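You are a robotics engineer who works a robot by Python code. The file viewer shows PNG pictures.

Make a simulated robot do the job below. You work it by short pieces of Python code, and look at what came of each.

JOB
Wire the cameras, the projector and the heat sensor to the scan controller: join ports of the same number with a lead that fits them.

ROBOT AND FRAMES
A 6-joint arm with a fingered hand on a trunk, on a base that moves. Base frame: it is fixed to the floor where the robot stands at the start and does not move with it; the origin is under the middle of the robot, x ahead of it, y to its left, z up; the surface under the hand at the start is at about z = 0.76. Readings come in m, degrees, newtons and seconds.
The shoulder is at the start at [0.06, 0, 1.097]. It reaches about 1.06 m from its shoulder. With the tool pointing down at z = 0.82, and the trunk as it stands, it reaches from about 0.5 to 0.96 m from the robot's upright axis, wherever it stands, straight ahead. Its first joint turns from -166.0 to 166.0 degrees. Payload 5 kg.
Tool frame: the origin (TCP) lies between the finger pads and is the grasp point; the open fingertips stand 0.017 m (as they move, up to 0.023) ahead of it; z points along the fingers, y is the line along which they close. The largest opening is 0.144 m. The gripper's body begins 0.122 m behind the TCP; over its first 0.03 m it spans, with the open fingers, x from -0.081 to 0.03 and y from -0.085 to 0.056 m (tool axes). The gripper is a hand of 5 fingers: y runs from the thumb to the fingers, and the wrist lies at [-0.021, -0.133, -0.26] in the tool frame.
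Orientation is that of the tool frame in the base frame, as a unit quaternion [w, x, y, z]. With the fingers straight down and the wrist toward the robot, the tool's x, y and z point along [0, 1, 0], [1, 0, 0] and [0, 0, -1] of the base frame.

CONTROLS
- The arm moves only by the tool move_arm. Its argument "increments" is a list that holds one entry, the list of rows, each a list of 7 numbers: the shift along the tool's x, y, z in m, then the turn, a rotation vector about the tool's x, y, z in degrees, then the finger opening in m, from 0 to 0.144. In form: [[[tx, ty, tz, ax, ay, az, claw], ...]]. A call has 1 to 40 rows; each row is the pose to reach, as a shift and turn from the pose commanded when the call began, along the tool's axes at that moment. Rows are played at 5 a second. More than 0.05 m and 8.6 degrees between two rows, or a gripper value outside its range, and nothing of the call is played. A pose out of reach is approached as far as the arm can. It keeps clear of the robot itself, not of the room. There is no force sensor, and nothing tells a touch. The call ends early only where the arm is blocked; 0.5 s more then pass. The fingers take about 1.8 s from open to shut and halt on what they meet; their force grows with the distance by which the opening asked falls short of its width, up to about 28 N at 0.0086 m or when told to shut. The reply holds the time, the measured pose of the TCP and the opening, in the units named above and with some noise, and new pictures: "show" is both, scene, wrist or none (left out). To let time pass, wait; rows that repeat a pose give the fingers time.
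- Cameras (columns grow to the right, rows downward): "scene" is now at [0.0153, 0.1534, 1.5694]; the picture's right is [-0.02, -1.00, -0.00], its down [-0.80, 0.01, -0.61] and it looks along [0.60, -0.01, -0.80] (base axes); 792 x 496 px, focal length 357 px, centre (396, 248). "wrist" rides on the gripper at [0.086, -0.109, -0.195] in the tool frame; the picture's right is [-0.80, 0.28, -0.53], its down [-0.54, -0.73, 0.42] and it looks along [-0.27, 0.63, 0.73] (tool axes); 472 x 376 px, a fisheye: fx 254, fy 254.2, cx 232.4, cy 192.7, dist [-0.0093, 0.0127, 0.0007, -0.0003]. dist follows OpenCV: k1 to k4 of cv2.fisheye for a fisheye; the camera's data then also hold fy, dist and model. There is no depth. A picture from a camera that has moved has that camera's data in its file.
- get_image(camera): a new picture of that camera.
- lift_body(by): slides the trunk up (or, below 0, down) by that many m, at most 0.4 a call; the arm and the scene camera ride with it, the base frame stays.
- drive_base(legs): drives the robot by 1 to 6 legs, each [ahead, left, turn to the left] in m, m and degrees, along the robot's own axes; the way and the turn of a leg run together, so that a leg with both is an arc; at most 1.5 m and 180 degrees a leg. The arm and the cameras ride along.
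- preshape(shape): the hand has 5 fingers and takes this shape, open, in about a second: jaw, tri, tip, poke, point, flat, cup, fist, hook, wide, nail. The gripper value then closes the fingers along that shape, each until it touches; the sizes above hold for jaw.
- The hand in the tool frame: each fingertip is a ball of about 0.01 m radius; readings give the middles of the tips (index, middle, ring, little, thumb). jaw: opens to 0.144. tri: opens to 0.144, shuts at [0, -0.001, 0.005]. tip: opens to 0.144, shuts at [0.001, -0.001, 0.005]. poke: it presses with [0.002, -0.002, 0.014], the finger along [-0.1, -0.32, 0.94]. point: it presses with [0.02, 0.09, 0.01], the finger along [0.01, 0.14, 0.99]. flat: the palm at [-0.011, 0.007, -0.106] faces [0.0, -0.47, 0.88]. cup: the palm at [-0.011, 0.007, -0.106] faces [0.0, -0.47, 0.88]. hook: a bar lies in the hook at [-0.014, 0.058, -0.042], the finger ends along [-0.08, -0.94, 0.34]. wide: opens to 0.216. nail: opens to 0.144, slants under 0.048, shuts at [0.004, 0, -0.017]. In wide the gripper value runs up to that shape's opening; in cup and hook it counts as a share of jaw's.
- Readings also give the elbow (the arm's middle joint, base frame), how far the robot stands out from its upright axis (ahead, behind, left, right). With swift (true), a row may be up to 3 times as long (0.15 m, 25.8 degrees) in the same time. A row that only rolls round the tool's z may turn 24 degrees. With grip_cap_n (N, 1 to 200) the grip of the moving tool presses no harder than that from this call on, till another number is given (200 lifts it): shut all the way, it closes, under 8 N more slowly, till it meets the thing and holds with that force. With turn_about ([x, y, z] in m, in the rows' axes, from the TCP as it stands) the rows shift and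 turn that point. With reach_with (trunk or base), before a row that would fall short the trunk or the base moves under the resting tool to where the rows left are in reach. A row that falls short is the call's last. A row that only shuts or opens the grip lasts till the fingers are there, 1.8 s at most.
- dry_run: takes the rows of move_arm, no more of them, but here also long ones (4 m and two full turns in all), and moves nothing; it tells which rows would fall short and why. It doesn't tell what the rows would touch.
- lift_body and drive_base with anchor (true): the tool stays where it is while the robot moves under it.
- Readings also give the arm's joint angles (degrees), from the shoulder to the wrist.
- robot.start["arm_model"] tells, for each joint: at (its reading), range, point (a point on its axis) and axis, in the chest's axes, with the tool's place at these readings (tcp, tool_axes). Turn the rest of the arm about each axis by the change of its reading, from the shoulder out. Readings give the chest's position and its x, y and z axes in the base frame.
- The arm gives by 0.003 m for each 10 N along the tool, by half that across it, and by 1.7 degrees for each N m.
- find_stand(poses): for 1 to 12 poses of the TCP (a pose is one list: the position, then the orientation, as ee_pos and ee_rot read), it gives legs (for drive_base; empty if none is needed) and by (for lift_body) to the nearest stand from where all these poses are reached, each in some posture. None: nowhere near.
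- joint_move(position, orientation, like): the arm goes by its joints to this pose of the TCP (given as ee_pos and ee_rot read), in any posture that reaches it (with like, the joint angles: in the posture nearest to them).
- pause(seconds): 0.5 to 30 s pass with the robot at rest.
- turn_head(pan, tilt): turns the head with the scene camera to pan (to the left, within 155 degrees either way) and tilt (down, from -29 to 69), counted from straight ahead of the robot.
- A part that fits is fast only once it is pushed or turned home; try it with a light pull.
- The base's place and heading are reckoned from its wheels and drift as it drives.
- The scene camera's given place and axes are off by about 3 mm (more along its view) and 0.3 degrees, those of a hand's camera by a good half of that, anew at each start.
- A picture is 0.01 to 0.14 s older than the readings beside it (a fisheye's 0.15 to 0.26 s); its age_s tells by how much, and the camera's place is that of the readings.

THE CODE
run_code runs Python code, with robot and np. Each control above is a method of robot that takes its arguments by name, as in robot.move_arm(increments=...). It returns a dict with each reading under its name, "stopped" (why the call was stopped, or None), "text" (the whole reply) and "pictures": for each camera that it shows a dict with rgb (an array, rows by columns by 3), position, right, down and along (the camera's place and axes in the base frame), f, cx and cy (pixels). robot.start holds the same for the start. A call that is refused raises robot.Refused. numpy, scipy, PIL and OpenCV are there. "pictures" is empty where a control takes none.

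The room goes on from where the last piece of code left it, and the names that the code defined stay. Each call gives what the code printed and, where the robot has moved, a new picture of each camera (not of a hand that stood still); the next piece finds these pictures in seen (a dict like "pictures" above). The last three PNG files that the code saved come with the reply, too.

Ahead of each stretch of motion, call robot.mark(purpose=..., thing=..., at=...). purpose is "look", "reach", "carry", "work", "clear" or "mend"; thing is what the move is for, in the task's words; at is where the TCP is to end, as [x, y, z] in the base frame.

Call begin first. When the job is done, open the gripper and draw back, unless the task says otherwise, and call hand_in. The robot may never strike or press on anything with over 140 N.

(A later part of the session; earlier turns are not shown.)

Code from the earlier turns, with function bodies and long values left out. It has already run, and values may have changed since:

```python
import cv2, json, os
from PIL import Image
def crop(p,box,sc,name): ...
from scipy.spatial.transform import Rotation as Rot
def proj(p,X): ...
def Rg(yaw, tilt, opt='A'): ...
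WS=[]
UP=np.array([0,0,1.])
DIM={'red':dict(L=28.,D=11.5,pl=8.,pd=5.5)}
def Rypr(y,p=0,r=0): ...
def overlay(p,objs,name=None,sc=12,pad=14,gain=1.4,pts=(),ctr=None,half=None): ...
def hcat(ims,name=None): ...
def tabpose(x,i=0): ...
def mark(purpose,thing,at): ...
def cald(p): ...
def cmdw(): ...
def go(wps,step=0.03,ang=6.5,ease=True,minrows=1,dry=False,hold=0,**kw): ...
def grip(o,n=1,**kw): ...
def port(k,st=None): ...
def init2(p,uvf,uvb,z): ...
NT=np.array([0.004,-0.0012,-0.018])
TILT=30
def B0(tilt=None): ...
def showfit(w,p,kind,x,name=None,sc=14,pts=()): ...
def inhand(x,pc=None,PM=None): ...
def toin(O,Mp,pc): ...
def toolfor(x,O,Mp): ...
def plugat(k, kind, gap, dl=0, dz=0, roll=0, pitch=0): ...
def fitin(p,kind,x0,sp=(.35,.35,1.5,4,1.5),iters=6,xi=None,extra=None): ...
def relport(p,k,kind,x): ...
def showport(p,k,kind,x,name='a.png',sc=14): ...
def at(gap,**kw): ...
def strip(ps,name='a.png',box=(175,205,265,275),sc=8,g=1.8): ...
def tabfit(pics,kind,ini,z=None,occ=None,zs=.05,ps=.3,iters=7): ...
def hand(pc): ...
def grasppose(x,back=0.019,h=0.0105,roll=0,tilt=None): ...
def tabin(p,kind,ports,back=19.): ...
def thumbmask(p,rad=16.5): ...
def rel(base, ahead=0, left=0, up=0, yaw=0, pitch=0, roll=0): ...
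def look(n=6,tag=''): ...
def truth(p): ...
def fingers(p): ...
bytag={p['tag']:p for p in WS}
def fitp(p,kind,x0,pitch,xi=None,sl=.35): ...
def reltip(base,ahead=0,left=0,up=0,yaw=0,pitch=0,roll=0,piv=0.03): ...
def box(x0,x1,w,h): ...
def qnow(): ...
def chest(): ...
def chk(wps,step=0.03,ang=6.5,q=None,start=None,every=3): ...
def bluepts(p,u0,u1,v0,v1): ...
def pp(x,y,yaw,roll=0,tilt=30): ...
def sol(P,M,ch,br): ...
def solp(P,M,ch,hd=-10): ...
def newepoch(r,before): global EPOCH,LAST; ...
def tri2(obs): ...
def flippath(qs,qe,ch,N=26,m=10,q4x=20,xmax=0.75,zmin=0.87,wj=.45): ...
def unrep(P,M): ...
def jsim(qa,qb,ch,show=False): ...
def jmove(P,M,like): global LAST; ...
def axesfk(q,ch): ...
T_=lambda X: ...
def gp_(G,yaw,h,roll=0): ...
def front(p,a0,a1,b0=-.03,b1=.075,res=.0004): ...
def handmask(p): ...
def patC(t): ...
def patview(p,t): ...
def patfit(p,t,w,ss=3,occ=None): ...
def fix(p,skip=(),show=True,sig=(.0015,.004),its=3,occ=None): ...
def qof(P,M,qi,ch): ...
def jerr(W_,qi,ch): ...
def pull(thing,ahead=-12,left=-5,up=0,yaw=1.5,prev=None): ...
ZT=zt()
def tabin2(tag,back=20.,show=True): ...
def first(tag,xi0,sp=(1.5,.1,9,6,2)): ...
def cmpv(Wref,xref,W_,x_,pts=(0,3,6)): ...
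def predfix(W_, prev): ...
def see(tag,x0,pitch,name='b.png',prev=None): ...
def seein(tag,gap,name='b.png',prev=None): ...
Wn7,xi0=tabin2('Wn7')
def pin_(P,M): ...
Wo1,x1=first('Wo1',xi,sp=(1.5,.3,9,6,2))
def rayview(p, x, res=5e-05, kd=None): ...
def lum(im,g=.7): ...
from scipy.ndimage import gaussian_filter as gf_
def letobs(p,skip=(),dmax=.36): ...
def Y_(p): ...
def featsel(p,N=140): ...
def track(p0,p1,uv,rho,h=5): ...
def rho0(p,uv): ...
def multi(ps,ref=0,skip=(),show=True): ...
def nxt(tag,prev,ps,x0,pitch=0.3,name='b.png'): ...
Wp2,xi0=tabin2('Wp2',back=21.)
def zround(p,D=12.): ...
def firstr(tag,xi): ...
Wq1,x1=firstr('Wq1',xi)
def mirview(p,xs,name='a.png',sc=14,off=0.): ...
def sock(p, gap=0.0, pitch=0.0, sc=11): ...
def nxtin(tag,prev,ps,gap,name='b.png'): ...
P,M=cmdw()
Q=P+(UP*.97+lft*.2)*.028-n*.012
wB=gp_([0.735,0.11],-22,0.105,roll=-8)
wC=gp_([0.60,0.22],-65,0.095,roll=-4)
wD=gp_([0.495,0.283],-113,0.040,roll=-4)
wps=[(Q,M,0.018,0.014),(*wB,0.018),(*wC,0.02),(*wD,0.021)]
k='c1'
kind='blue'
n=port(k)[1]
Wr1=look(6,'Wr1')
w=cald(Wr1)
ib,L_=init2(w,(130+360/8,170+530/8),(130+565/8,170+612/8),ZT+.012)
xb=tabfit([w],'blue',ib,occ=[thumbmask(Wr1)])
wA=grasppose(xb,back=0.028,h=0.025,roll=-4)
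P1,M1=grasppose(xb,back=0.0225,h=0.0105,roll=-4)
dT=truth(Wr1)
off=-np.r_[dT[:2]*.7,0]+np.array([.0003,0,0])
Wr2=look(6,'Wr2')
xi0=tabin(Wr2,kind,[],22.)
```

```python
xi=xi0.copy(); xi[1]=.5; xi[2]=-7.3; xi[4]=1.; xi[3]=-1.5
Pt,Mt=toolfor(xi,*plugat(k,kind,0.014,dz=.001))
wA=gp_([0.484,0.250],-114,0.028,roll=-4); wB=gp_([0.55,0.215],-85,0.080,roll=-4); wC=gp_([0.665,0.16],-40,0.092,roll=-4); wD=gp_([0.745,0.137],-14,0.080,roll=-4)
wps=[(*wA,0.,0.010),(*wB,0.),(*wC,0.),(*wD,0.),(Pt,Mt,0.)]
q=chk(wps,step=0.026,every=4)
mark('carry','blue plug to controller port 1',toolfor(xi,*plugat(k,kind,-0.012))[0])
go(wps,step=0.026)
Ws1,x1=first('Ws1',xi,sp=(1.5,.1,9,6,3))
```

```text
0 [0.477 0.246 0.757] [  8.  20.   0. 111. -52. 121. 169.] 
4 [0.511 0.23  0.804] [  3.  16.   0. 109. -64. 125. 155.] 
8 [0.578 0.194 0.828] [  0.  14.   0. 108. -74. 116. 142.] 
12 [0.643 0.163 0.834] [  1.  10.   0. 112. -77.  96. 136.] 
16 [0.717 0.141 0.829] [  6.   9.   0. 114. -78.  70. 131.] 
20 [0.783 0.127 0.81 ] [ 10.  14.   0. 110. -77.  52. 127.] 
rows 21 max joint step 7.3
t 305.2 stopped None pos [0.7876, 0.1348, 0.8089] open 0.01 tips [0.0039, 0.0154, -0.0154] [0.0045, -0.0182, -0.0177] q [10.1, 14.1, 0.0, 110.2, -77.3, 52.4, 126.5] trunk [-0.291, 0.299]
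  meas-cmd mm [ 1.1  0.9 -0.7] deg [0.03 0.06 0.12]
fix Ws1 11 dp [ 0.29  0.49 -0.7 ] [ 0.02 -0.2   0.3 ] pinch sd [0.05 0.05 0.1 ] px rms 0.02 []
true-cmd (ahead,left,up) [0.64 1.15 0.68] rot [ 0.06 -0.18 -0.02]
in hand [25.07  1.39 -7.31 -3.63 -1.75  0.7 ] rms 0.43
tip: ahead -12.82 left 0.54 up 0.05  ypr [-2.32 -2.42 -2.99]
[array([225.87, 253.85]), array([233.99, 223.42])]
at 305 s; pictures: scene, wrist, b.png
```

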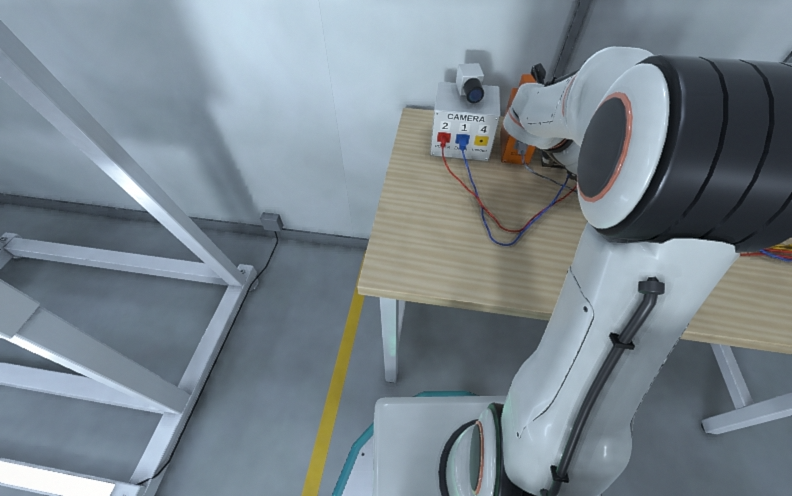

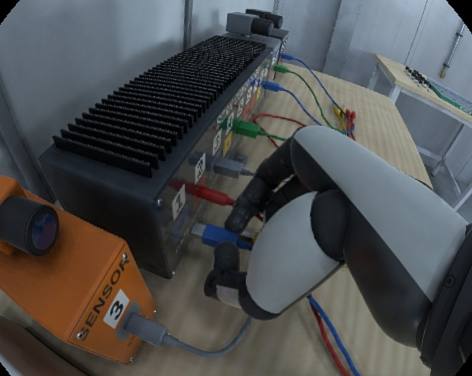

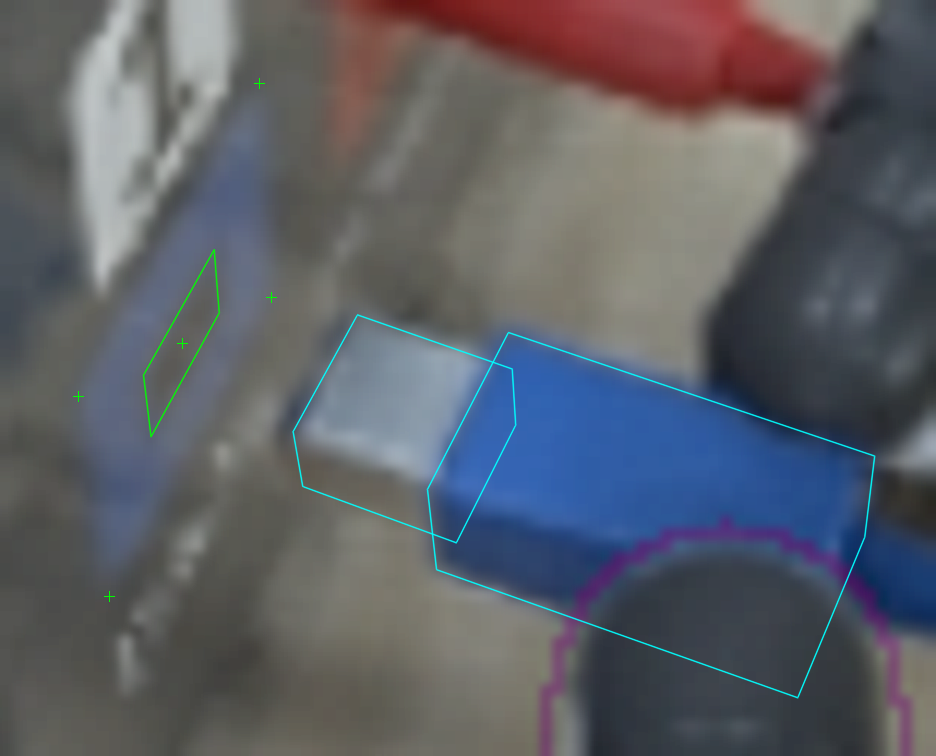

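```python
def prof(p,x,a0=-.015,a1=-.003):
    w=cald(p); O,M=inhand(x,w); a=M[:,0]; d=w['position']-O; d-=a*(d@a); d/=np.linalg.norm(d); b=np.cross(d,a)
    A,B=np.meshgrid(np.arange(a0,a1,.0003),np.arange(.013,-.013,-.0001)); X=O+A[...,None]*a+B[...,None]*b
    uv=proj(w,X).astype(np.float32); im=cv2.remap(w['rgb'].astype(np.float32),uv[...,0],uv[...,1],cv2.INTER_CUBIC); return B[:,0]*1e3,im.mean(1)
import matplotlib; matplotlib.use('Agg'); import matplotlib.pyplot as plt
```

```text
Traceback (most recent call last):
  File "code224", line 5, in <module>
    import matplotlib; matplotlib.use('Agg'); import matplotlib.pyplot as plt
    ^^^^^^^^^^^^^^^^^
ModuleNotFoundError: No module named 'matplotlib'
at 305 s; pictures: none, as the robot has not moved
```

```python
def edges(p,x,**kw):
    b,c=prof(p,x,**kw); y=c@np.array([.299,.587,.114]); ch=c[:,2]-(c[:,0]+c[:,1])/2; out={}
    for nm,s in (('Y',y),('C',ch)):
        g=np.gradient(gf_(s,2)); pk=[i for i in range(2,len(g)-2) if abs(g[i])>=abs(g[i-1]) and abs(g[i])>abs(g[i+1]) and abs(g[i])>.3]
        out[nm]=[(round(float(b[i]),2),round(float(g[i]),1)) for i in pk]
    w=cald(p); O,M=inhand(x,w); d=M.T@(w['position']-O); ph=np.arctan2(d[1],d[2]); W2,H2=DIM[kind]['W']/2,DIM[kind]['H']/2
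    print(p['tag'],out,'model',[round(sl*W2*np.cos(ph)-su*H2*np.sin(ph),2) for sl,su in((1,-1),(1,1),(-1,1))])
edges(Wr2,xi0); edges(Ws1,x1); edges(Wr1,toin(*tabpose(xb),cald(Wr1)))
p_=bytag['d1_14']; xd=fitp(p_,kind,np.array([20,0,-7.2,0,1,0]),1,sl=3); edges(p_,xd,a0=-.012,a1=-.002)
ims=[np.clip((rayview(p,x)-20)*1.7,0,255).astype(np.uint8) for p,x in ((Wr2,xi0),(Ws1,x1),(p_,xd))]
Image.fromarray(np.vstack(ims)).save('a.png')
for pt in (-3,0,3): fitp(Ws1,kind,x1*[1,1,1,1,1,0]+[0,0,0,0,0,2],pt,sl=3)
print((Ws1['tips'][[0,4]]-NT)@B0()*1e3,(Wr2['tips'][[0,4]]-NT)@B0()*1e3,fingers(Wr2),fingers(Ws1),fingers(p_))
```

```text
Wr2 {'Y': [(12.5, -0.6), (9.1, -1.0), (5.0, -0.4), (2.9, 1.7), (-9.3, 2.0), (-10.9, -0.9), (-12.4, 0.3)], 'C': [(9.1, 0.8), (3.4, 1.1), (-10.2, -2.4)]} model [np.float64(9.54), np.float64(3.19), np.float64(-9.54)]
Ws1 {'Y': [(9.2, -1.9), (3.3, 1.1), (-9.9, 1.4)], 'C': [(9.2, 1.0), (3.5, 1.0), (-9.9, -2.2)]} model [np.float64(9.46), np.float64(3.7), np.float64(-9.46)]
Wr1 {'Y': [(12.5, -0.9), (9.3, -1.5), (7.2, 0.3), (3.4, 1.5), (-9.4, 2.3)], 'C': [(9.1, 1.2), (3.8, 1.2), (-9.8, -2.9)]} model [np.float64(9.45), np.float64(3.74), np.float64(-9.45)]
in hand [19.9   1.54 -7.21  2.31  1.02 -0.18] rms 0.63 du -7.46
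d1_14 {'Y': [(9.1, -1.2), (3.1, 0.8), (-9.8, 1.8), (-11.9, -0.4)], 'C': [(9.1, 0.9), (3.2, 0.9), (-9.8, -2.6)]} model [np.float64(9.44), np.float64(3.78), np.float64(-9.44)]
in hand [25.1   1.41 -7.33 -4.29 -3.    1.09] rms 0.43 du -8.13
in hand [25.02  1.41 -7.33 -2.74 -0.    1.23] rms 0.43 du -8.13
in hand [25.04  1.44 -7.33 -1.17  2.99  1.28] rms 0.43 du -8.13
[[  1.21339746 -16.6         -2.30166605]
 [  0.5830127   17.          -0.00980762]] [[  1.88923048 -14.6         -0.87224319]
 [ -0.60980762  16.7          0.45621778]] (array([226.52260123, 254.1972748 ]), array([235.36057432, 223.62658632])) (array([225.86564688, 253.84788672]), array([233.99308076, 223.41761353])) (array([226.17251691, 254.97803352]), array([233.62762969, 224.56420799]))
at 305 s; pictures: a.png
```

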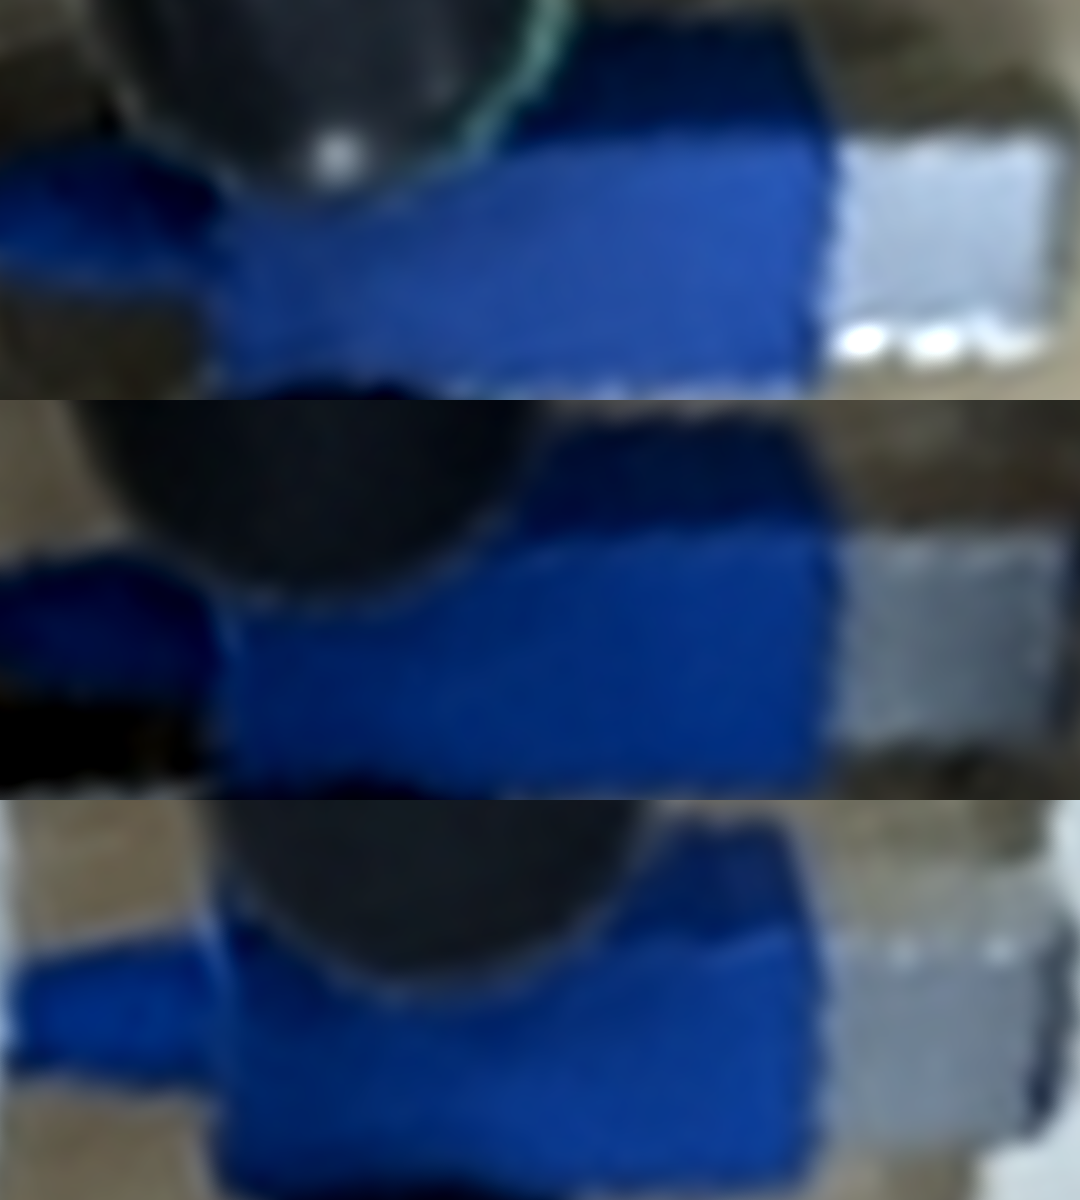

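```python
print([p['tag'] for p in WS[-110:]])
for p,x in ((Wn7,None),(Wp2,None),(Wo1,None),(Wq1,None)):
    c,ci=fingers(p); print(p['tag'],c.round(2),ci.round(2),'mid',((c+ci)/2).round(2))
# predicted pixel of the pinch point and the tips
w=cald(Ws1); P,M=hand(w); B=M@B0()
for v in ([0,0,0],[0,1,0],[0,0,1],[1,0,0]): print(v,proj(w,P+M@NT+B@np.array(v)*1e-3).round(2))
for v in ([0,17.4,0],[0,-17.4,0],[0,14.6,0],[0,-14.6,0]): print(v,proj(w,P+M@NT+B@np.array(v)*1e-3).round(2))
```

```text
['slide_gya2', 'slide2_gya', 'shut_gya', 'lift_gya', 'set_gya', 'down_gya', 'shut2_gya', 'down2_gya', 'shut3_gya', 'down3_gya', 'shut4_gya', 'pre_c3', 'near_c3', 'near_c3', 'near_c3b', 'in_c3', 'in2_c3', 'in3_c3', 'in4_c3', 'c3_chk', 'c3_press', 'c3_pull', 'gyb_pre', 'gyb_down', 'gyb_shut', 'gyb_lift', 'gyb_mid', 'drv1', 'drv2', 'tens', 'gyb_down2', 'gyb_find', 'gyb_find2', 'gyb_shut2', 'gyb_full', 'd3_16', 'd3_3', 'd3_in', 'd3_in2', 'd3_in3', 'd3_home', 'd3_pull', 'high', 'g2_pre', 'g2_down', 'g2_down2', 'g2_shut', 'g2_full', 'c5_16', 'c5_6', 'c5_2', 'c5_1', 'c5_in', 'c5_in2', 'c5_home', 'c5_pull', 'g1_pre', 'g1_shut', 'g1_back', 'd5_18', 'd5_18b', 'g1_open', 'g1_down', 'g1_shut2', 'd5_14', 'd5_3', 'd5_in', 'd5_in2', 'd5_home', 'd5_pull', 'b1_down', 'b1_shut', 'd1_14', 'd1_3', 'd1_1', 'd1_in', 'd1_in2', 'd1_home', 'd1_pull', 'r1_pre', 'r1_down', 'r1_pre2', 'Wn1', 'Wn2', 'Wn3', 'Wn4', 'Wn5', 'Wn6', 'Wn7', 'Wo1', 'Wo1b', 'Wo2', 'Wo3', 'Wo4', 'Wo5', 'Wo6', 'Wo7', 'Wo8', 'Wp1', 'Wp2', 'Wq1', 'Wq2', 'Wq3', 'Wq4', 'Wq5', 'Wq6', 'Wq7', 'Wr1', 'Wr2', 'Ws1']
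Wn7 [226.5  252.63] [233.83 224.35] mid [230.16 238.49]
Wp2 [226.73 253.34] [234.4  224.31] mid [230.57 238.82]
Wo1 [227.38 252.16] [231.81 227.82] mid [229.59 239.99]
Wq1 [226.99 251.26] [231.79 226.25] mid [229.39 238.75]
[0, 0, 0] [231.6  236.82]
[0, 1, 0] [231.27 237.77]
[0, 0, 1] [231.68 236.26]
[1, 0, 0] [230.5 236.5]
[0, 17.4, 0] [225.65 253.81]
[0, -17.4, 0] [237.07 221.06]
[0, 14.6, 0] [226.64 251.  ]
[0, -14.6, 0] [236.23 223.51]
at 305 s; pictures: none, as the robot has not moved
```

```python
print('ref free fits'); fitin(Wr2,kind,xi0,sp=(1.5,.1,9,6,3),iters=10); fitin(p_,kind,xd,sp=(1.5,.1,9,6,3),iters=10)
PT=0.; x0=x1.copy(); x0[2]=-7.7; x0[5]=1.3
x1=fitp(Ws1,kind,x0,PT,sl=3); O,Mp=relport(Ws1,k,kind,x1); REF=(O,Mp,cmdw())
P,M=at(0.0025,roll=-1); go([(P,M,0.)],step=0.005,hold=1)
Ws2=look(6,'Ws2'); Ws2['dp']=np.zeros(6); predfix(Ws2,Ws1); multi([Ws1,Ws2],ref=1)
x2=fitp(Ws2,kind,x1,PT,sl=3); O,Mp=relport(Ws2,k,kind,x2); REF=(O,Mp,cmdw()); showport(Ws2,k,kind,x2,'b.png',sc=14); fitin(Ws2,kind,x2,sp=(1.5,.1,9,6,3),iters=10)
```

```text
ref free fits
in hand [24.5   0.93 -7.08 -1.04  1.17  1.91] rms 0.7
in hand [20.16  1.68 -7.22  4.5   5.74 -0.29] rms 0.58
in hand [25.09  1.19 -7.71 -2.73 -0.    0.86] rms 0.42 du -8.13
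tip: ahead -12.75 left 0.97 up 0.75  ypr [-1.31 -0.74 -2.82]
t 306.5 stopped None pos [0.7974, 0.1299, 0.8085] open 0.0101 tips [0.0039, 0.0154, -0.0154] [0.0048, -0.0178, -0.0185] q [11.5, 14.6, 0.0, 109.5, -75.7, 48.7, 126.5] trunk [-0.291, 0.299]
  meas-cmd mm [ 0.8 -0.9  0.2] deg [-0.28 -0.22  0.18]
used [102] med|e| 0.22 letter med 0.46 [11, 10]
Ws1 sd [0.05 0.04 0.09] true-cmd (ahead,left,up) [0.67 1.12 0.57] rot [ 0.06 -0.13 -0.02]
Ws2 sd [0.05 0.05 0.1 ] true-cmd (ahead,left,up) [-0.58  0.18  0.73] rot [-0.14 -0.16  0.13]
in hand [25.23  1.26 -7.72 -2.95 -0.    1.43] rms 0.43 du -8.66
tip: ahead -3.56 left -0.97 up -0.03  ypr [-0.08 -0.01 -0.63]
in hand [25.23  1.25 -7.73 -3.14 -0.52  2.12] rms 0.43
at 306 s; pictures: scene, wrist, b.png
```

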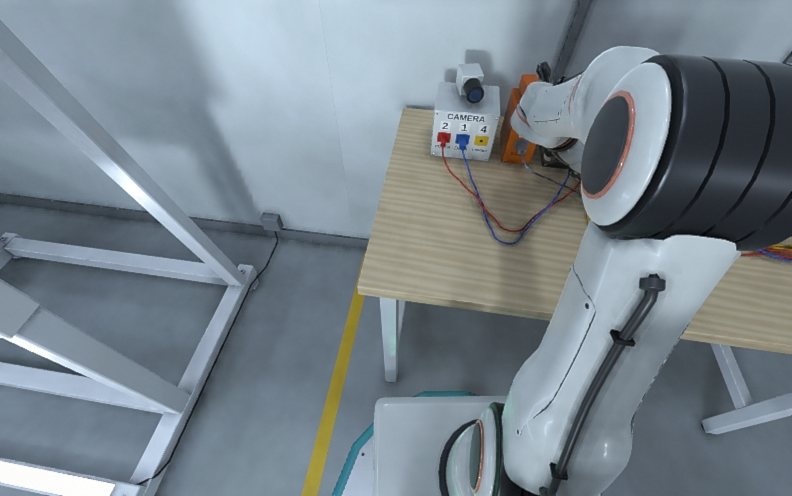

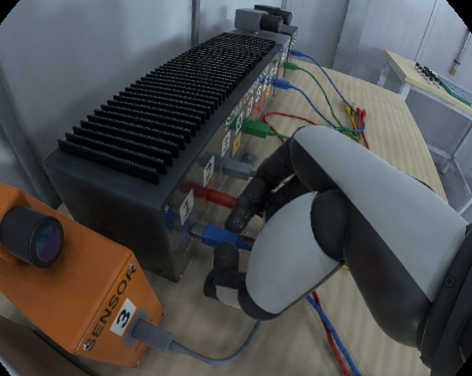

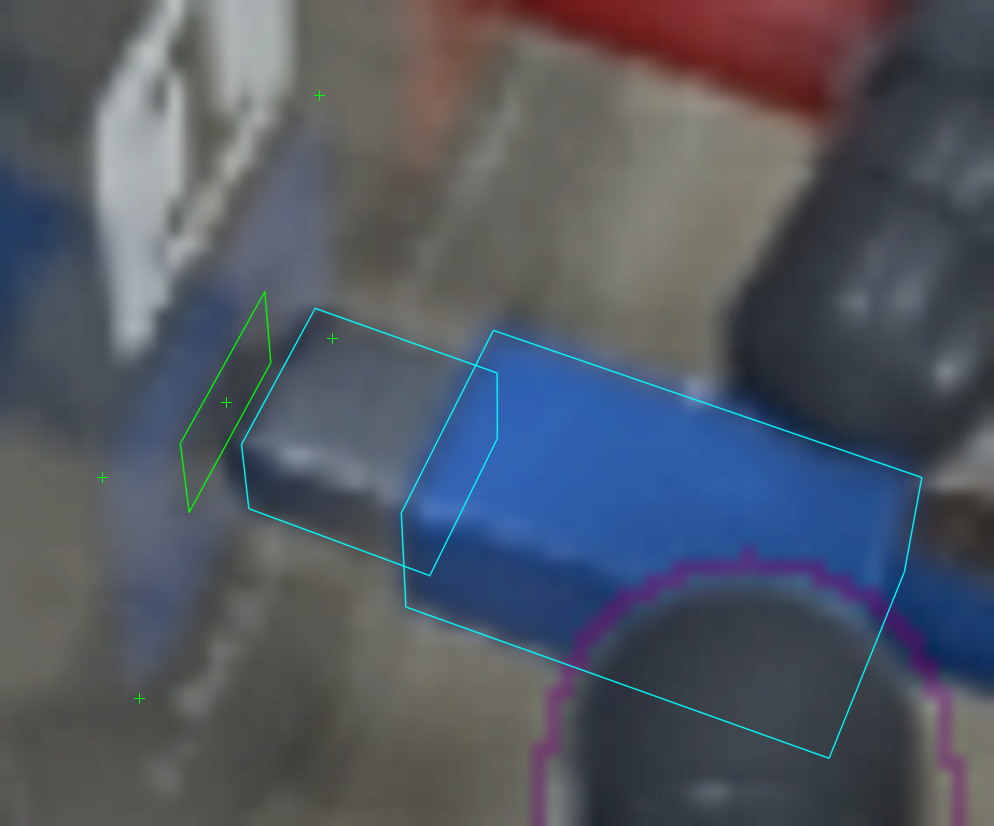

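```python
P,M=at(0.0006,dl=-.0001,roll=-1); go([(P,M,0.)],step=0.005,hold=1)
Ws3,x3,REF=nxt('Ws3',Ws2,[Ws1,Ws2],x2,PT)
```

```text
t 306.9 stopped None pos [0.799, 0.1314, 0.8082] open 0.0101 tips [0.0039, 0.0154, -0.0154] [0.0048, -0.0178, -0.0185] q [11.4, 15.0, 0.0, 109.0, -75.7, 48.9, 126.4] trunk [-0.291, 0.299]
  meas-cmd mm [-0.7  0.4 -0.1] deg [ 0.09 -0.14  0.11]
true-cmd (ahead,left,up) [-0.39  0.12  0.2 ] rot [ 0.16 -0.19  0.01]
in hand [25.28  1.27 -7.73 -3.08 -0.    1.97] rms 0.41 du -8.15
tip: ahead -0.35 left -0.27 up -0.51  ypr [-0.25  0.03 -0.16]
at 307 s; pictures: scene, wrist, b.png, a.png
```

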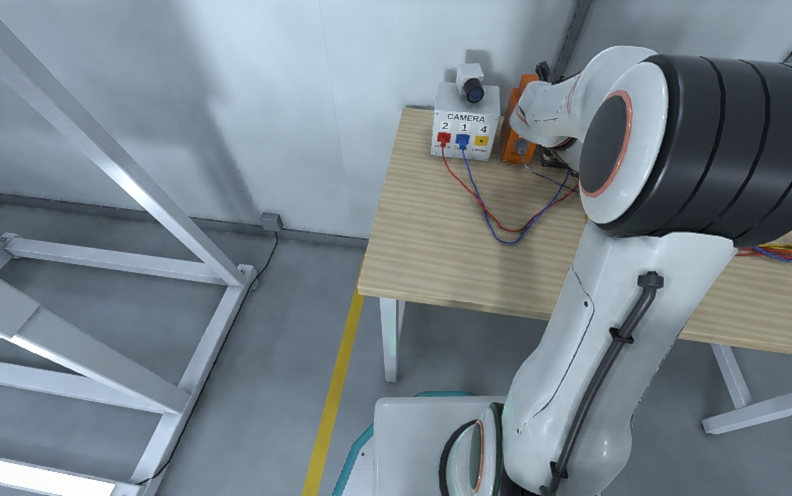

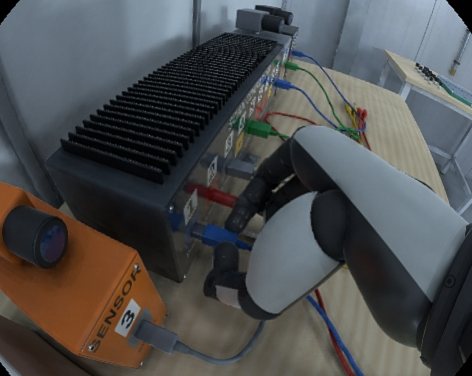

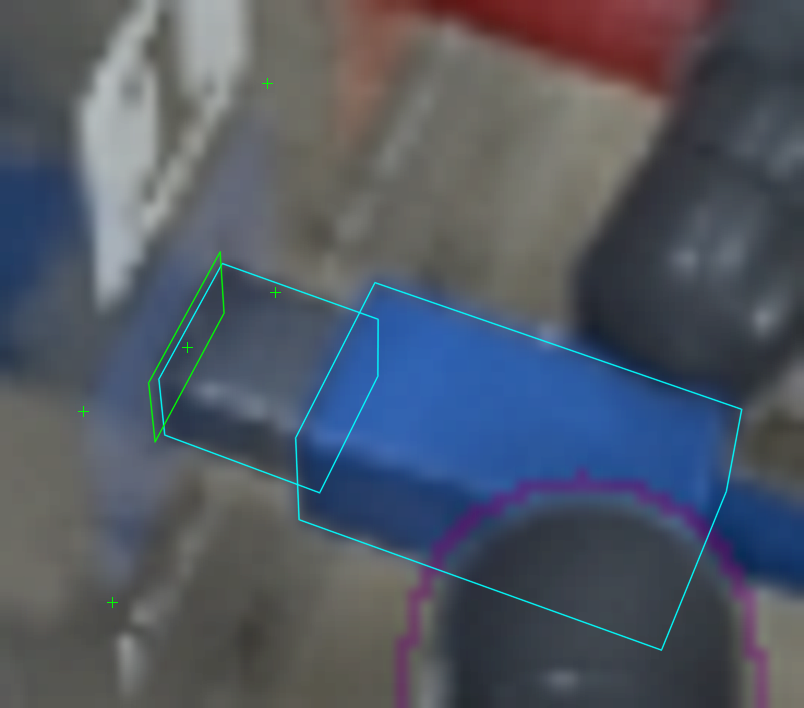

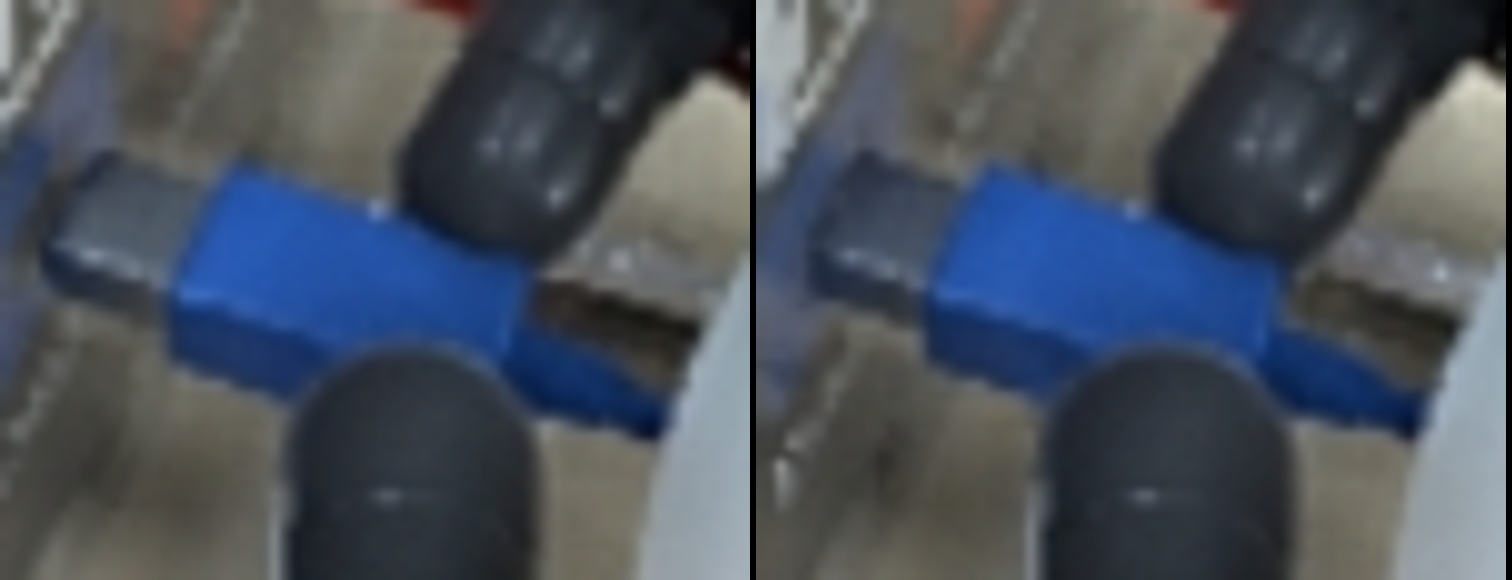

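```python
b=cmdw(); mark('work','blue plug into controller port 1',b[0]+n*.012)
go([(*rel(b,ahead=0.7,left=0.3,up=0.6),0.),(*rel(b,ahead=5,left=0.8,up=0.6),0.)],step=0.002,hold=1)
Ws4,x4,REF=nxt('Ws4',Ws3,[Ws1,Ws2,Ws3],x3,PT)
```

```text
t 308.4 stopped None pos [0.803, 0.1302, 0.8089] open 0.0108 tips [0.0039, 0.0137, -0.0162] [0.0042, -0.017, -0.0189] q [11.3, 15.5, 0.0, 108.2, -75.5, 49.2, 126.2] trunk [-0.291, 0.299]
  meas-cmd mm [-1.7 -0.7 -0. ] deg [ 0.07 -0.15 -0.25]
true-cmd (ahead,left,up) [-1.86 -0.15  0.58] rot [ 0.25 -0.19 -0.17]
in hand [24.53  1.02 -7.74 -2.88 -0.    1.17] rms 0.49 du -7.39
tip: ahead 2.43 left 0.04 up 0.46  ypr [-0.23  0.02 -0.88]
at 308 s; pictures: scene, wrist, b.png, a.png
```

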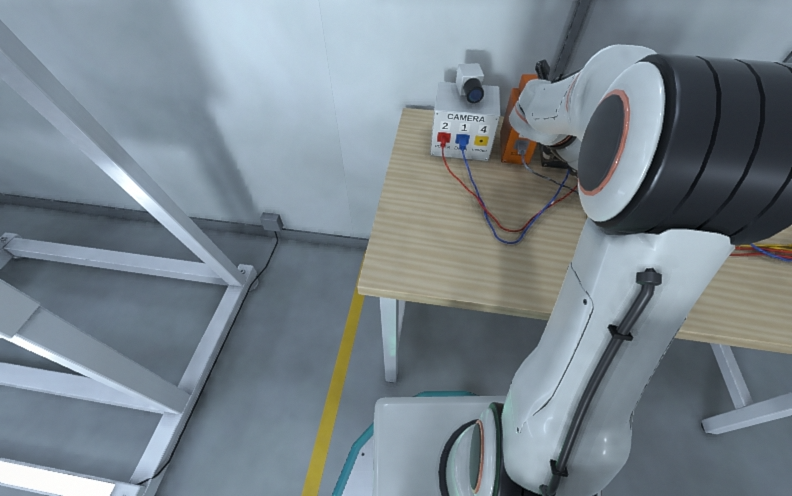

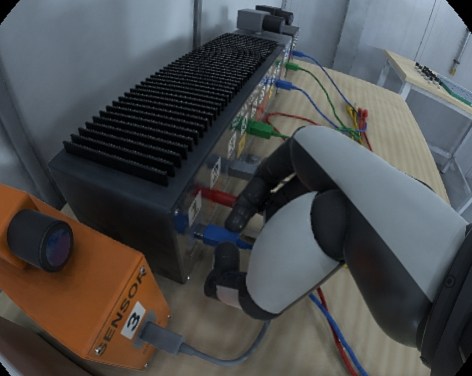

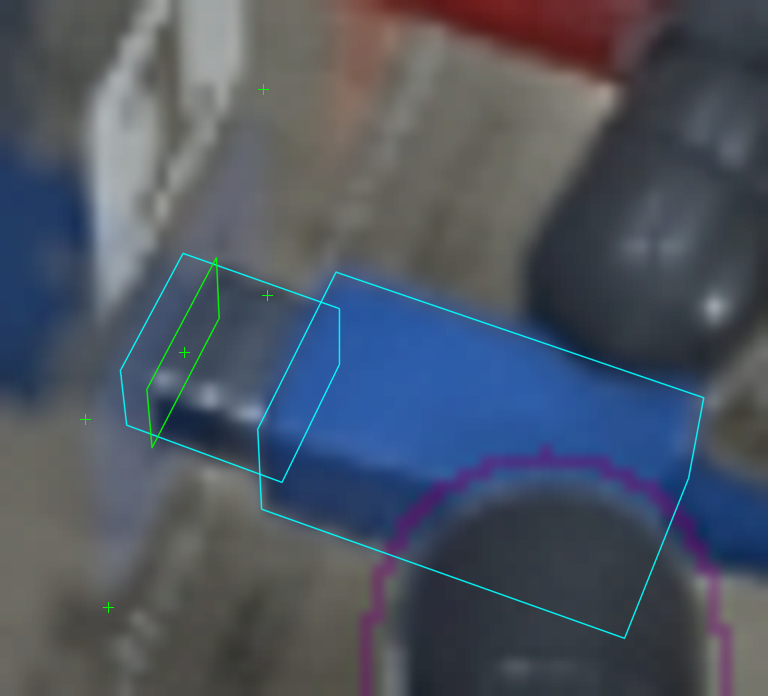

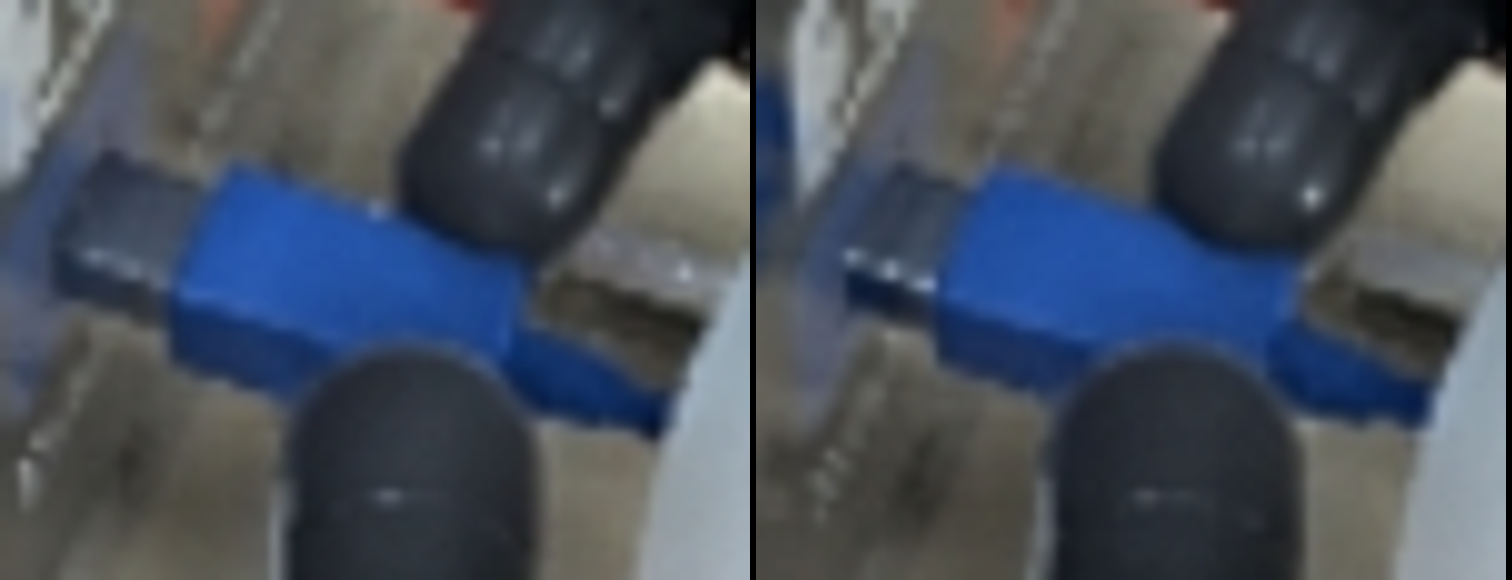

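```python
b=cmdw()
go([(*reltip(b,ahead=3,left=0.6,up=-0.2,yaw=-.5,roll=-1.2,piv=0),0.),(*reltip(b,ahead=8,left=1.8,up=-0.3,yaw=-1.5,roll=-3.,piv=0),0.)],step=0.003,hold=1,grip_cap_n=200)
def nxtb(tag,prev,ps,gap,name='b.png'):
    W_=look(6,tag); W_['dp']=prev['dp']*.5; multi(ps+[W_],ref=len(ps)-1,skip=['P'+k],show=False); truth(W_)
    x,im=sock(W_,gap); s=strip([prev,W_],None,box=(185,180,270,265),sc=6); hcat([np.array(s),im],name); return W_,x
Ws5,s5=nxtb('Ws5',Ws4,[Ws1,Ws2,Ws4],4.)
```

```text
t 309.6 stopped None pos [0.8101, 0.1298, 0.8091] open 0.0094 tips [0.0041, 0.0144, -0.015] [0.0023, -0.0177, -0.0195] q [9.6, 17.5, 0.0, 106.4, -79.3, 53.6, 127.6] trunk [-0.291, 0.299]
  meas-cmd mm [-2.6 -0.9  0.4] deg [ 0.31 -0.15 -0.08]
true-cmd (ahead,left,up) [-3.02 -0.25  1.84] rot [ 0.48  0.09 -0.04]
socket: gap,left,up,ypr [ 6.98 -0.25  0.02 -2.55  0.09 -0.33] | in hand [20.3  0.2 -9.2 -3.8  0.3  4.5] du -6.8
at 310 s; pictures: scene, wrist, b.png
```

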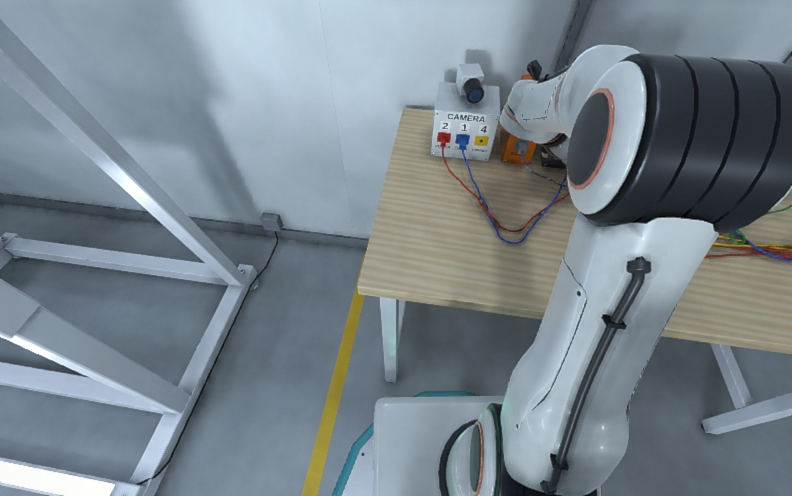

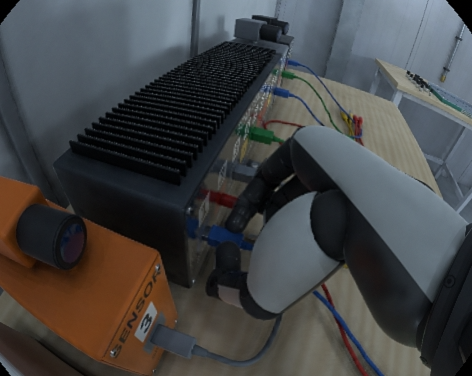

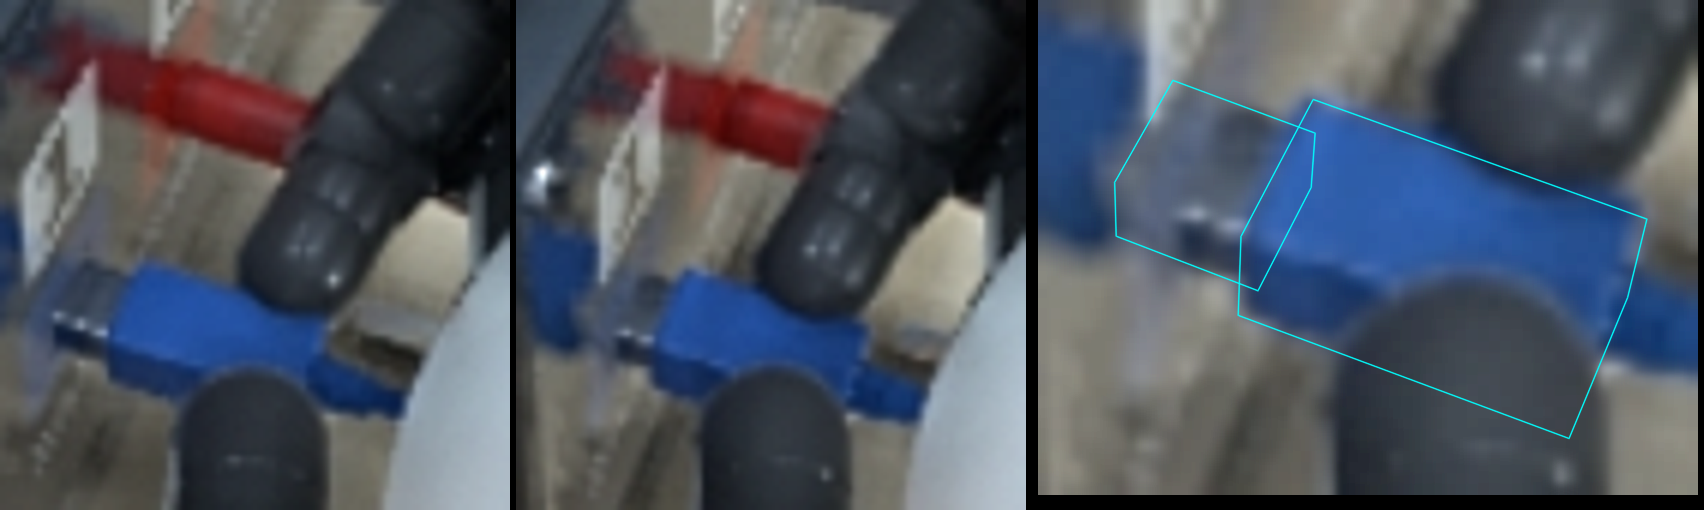

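```python
b=cmdw()
go([(*rel(b,ahead=1.5,left=0.2,up=-1.2,yaw=-.2),0.),(*rel(b,ahead=7,left=1.4,up=-1.6,yaw=-1.4),0.)],step=0.003,hold=1,grip_cap_n=200)
Ws6,s6=nxtb('Ws6',Ws5,[Ws1,Ws2,Ws5],2.)
```

```text
t 311.2 stopped None pos [0.8141, 0.1299, 0.808] open 0.0103 tips [0.0047, 0.0154, -0.0156] [0.0031, -0.0159, -0.019] q [9.1, 18.7, 0.0, 104.9, -79.3, 55.5, 128.1] trunk [-0.291, 0.299]
  meas-cmd mm [-5.7 -0.8  0.9] deg [ 0.37 -0.52 -0.43]
true-cmd (ahead,left,up) [-7.18 -1.83  2.56] rot [ 0.46 -0.24 -0.31]
socket: gap,left,up,ypr [ 5.95  0.03 -0.18 -1.46  0.08 -0.4 ] | in hand [18.4  0.  -8.5 -1.1  0.2  4.4] du -6.7
at 311 s; pictures: scene, wrist, b.png
```

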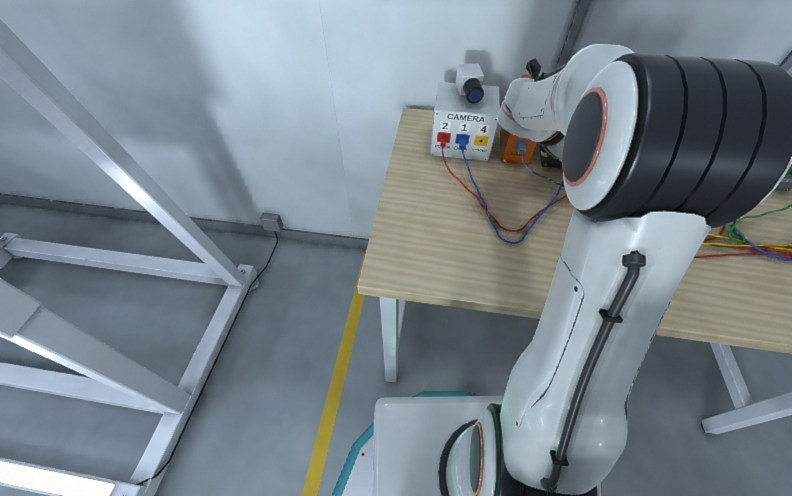

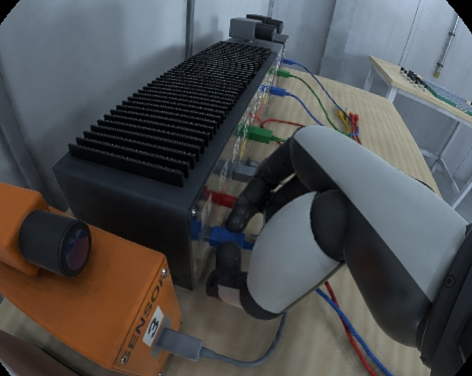

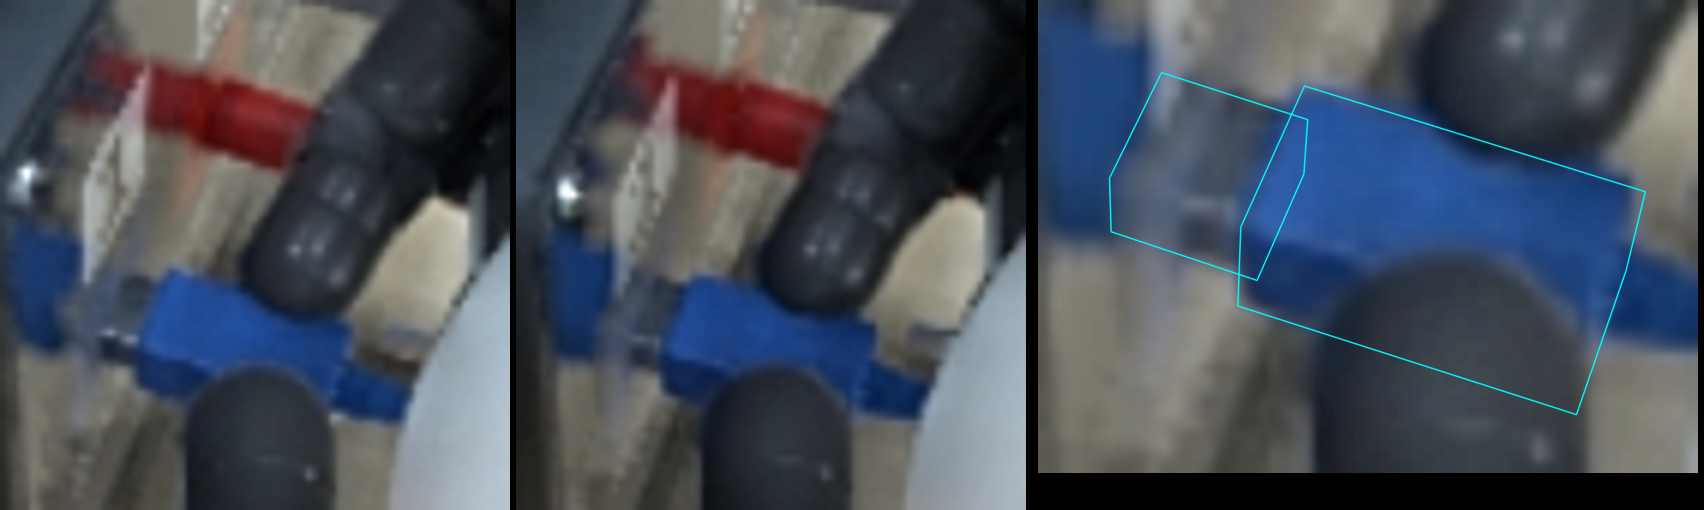

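```python
def ppose(dist,left=0.,up=7.,yaw=0.,roll=0.,tilt=None):
    # hand pose with the pinch 'dist' mm before the plate of port k
    C,n_=port(k); l=np.cross(UP,n_); Mg=Rypr(np.degrees(np.arctan2(n_[1],n_[0]))+yaw,0,roll)@Rg(0,TILT if tilt is None else tilt)
    return C+(-n_*dist+l*left+UP*up)*1e-3-Mg@NT,Mg
def where(p=None):
    P,M=cmdw() if p is None else hand(cald(p)); C,n_=port(k); l=np.cross(UP,n_); F=np.stack([n_,l,UP],1)
    print('pinch',((P+M@NT-C)@F*1e3).round(2),'ypr',(Rot.from_matrix(F.T@M@B0()).as_euler('ZYX',degrees=True)*[1,-1,1]).round(2))
where(); where(Ws6); where(Ws4)
mark('mend','blue plug in controller port 1',ppose(47,0.7,7,0,-3)[0])
go([(*ppose(24.5,1.0,7.8,-0.5,-4.5),0.)],step=0.008,grip_cap_n=5)
grip(0.021,grip_cap_n=200)
go([(*ppose(34,0.7,8.5,0,-4),0.021),(*ppose(47,0.7,7,0,-3),0.019)],step=0.008,hold=1)
Ws7=look(6,'Ws7'); Ws7['dp']=np.zeros(6); multi([Ws1,Ws2,Ws7],ref=1,skip=['P'+k]); where(Ws7)
x,im=sock(Ws7,6.); hcat([np.array(strip([Ws7],None,box=(170,180,270,265),sc=8)),im],'b.png')
```

```text
pinch [-17.17   3.16   5.73] ypr [-0.1  -0.43 -5.28]
pinch [-24.36   1.33   8.29] ypr [-0.4  -0.19 -4.82]
pinch [-33.99  -0.54   8.16] ypr [ 2.65 -0.02 -2.05]
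t 311.8 stopped None pos [0.8132, 0.1297, 0.8106] open 0.0099 tips [0.0034, 0.0151, -0.0159] [0.0028, -0.0164, -0.019] q [9.3, 18.2, 0.0, 105.2, -78.4, 55.1, 127.9] trunk [-0.291, 0.299]
  meas-cmd mm [ 0.9 -0.3  1.4] deg [ 0.31 -0.14 -0.2 ]
t 313.3 stopped None pos [0.8135, 0.1315, 0.8091] open 0.0215 tips [0.0042, 0.0209, -0.0158] [0.0027, -0.0217, -0.0187] q [9.1, 18.4, 0.0, 105.0, -78.7, 55.4, 127.6] trunk [-0.291, 0.299]
  meas-cmd mm [ 1.2  1.5 -0.1] deg [0.01 0.01 0.07]
t 314.7 stopped None pos [0.7912, 0.1344, 0.8069] open 0.0192 tips [0.0038, 0.02, -0.0145] [0.0026, -0.0219, -0.0176] q [9.9, 14.8, 0.0, 109.9, -78.0, 52.7, 129.2] trunk [-0.291, 0.299]
  meas-cmd mm [ 1.   0.3 -1.4] deg [-0.31 -0.15  0.02]
used [103, 100] med|e| 0.41 letter med 0.23 [10, 11, 11]
Ws1 sd [0.04 0.04 0.07] true-cmd (ahead,left,up) [0.74 1.06 0.4 ] rot [ 0.05 -0.08 -0.04]
Ws2 sd [0.04 0.03 0.07] true-cmd (ahead,left,up) [-0.56 -0.01  0.55] rot [-0.14 -0.1   0.11]
Ws7 sd [0.04 0.04 0.07] true-cmd (ahead,left,up) [ 0.15  0.85 -0.02] rot [-0.17 -0.09  0.03]
pinch [-46.85   1.55   6.98] ypr [ 0.03  0.09 -3.17]
socket: gap,left,up,ypr [ 5.19  0.09 -0.27 -2.3   0.02 -1.83] | in hand [41.7  0.8 -7.2 -2.3 -0.2  1.3] du -9.9
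at 315 s; pictures: scene, wrist, b.png
```

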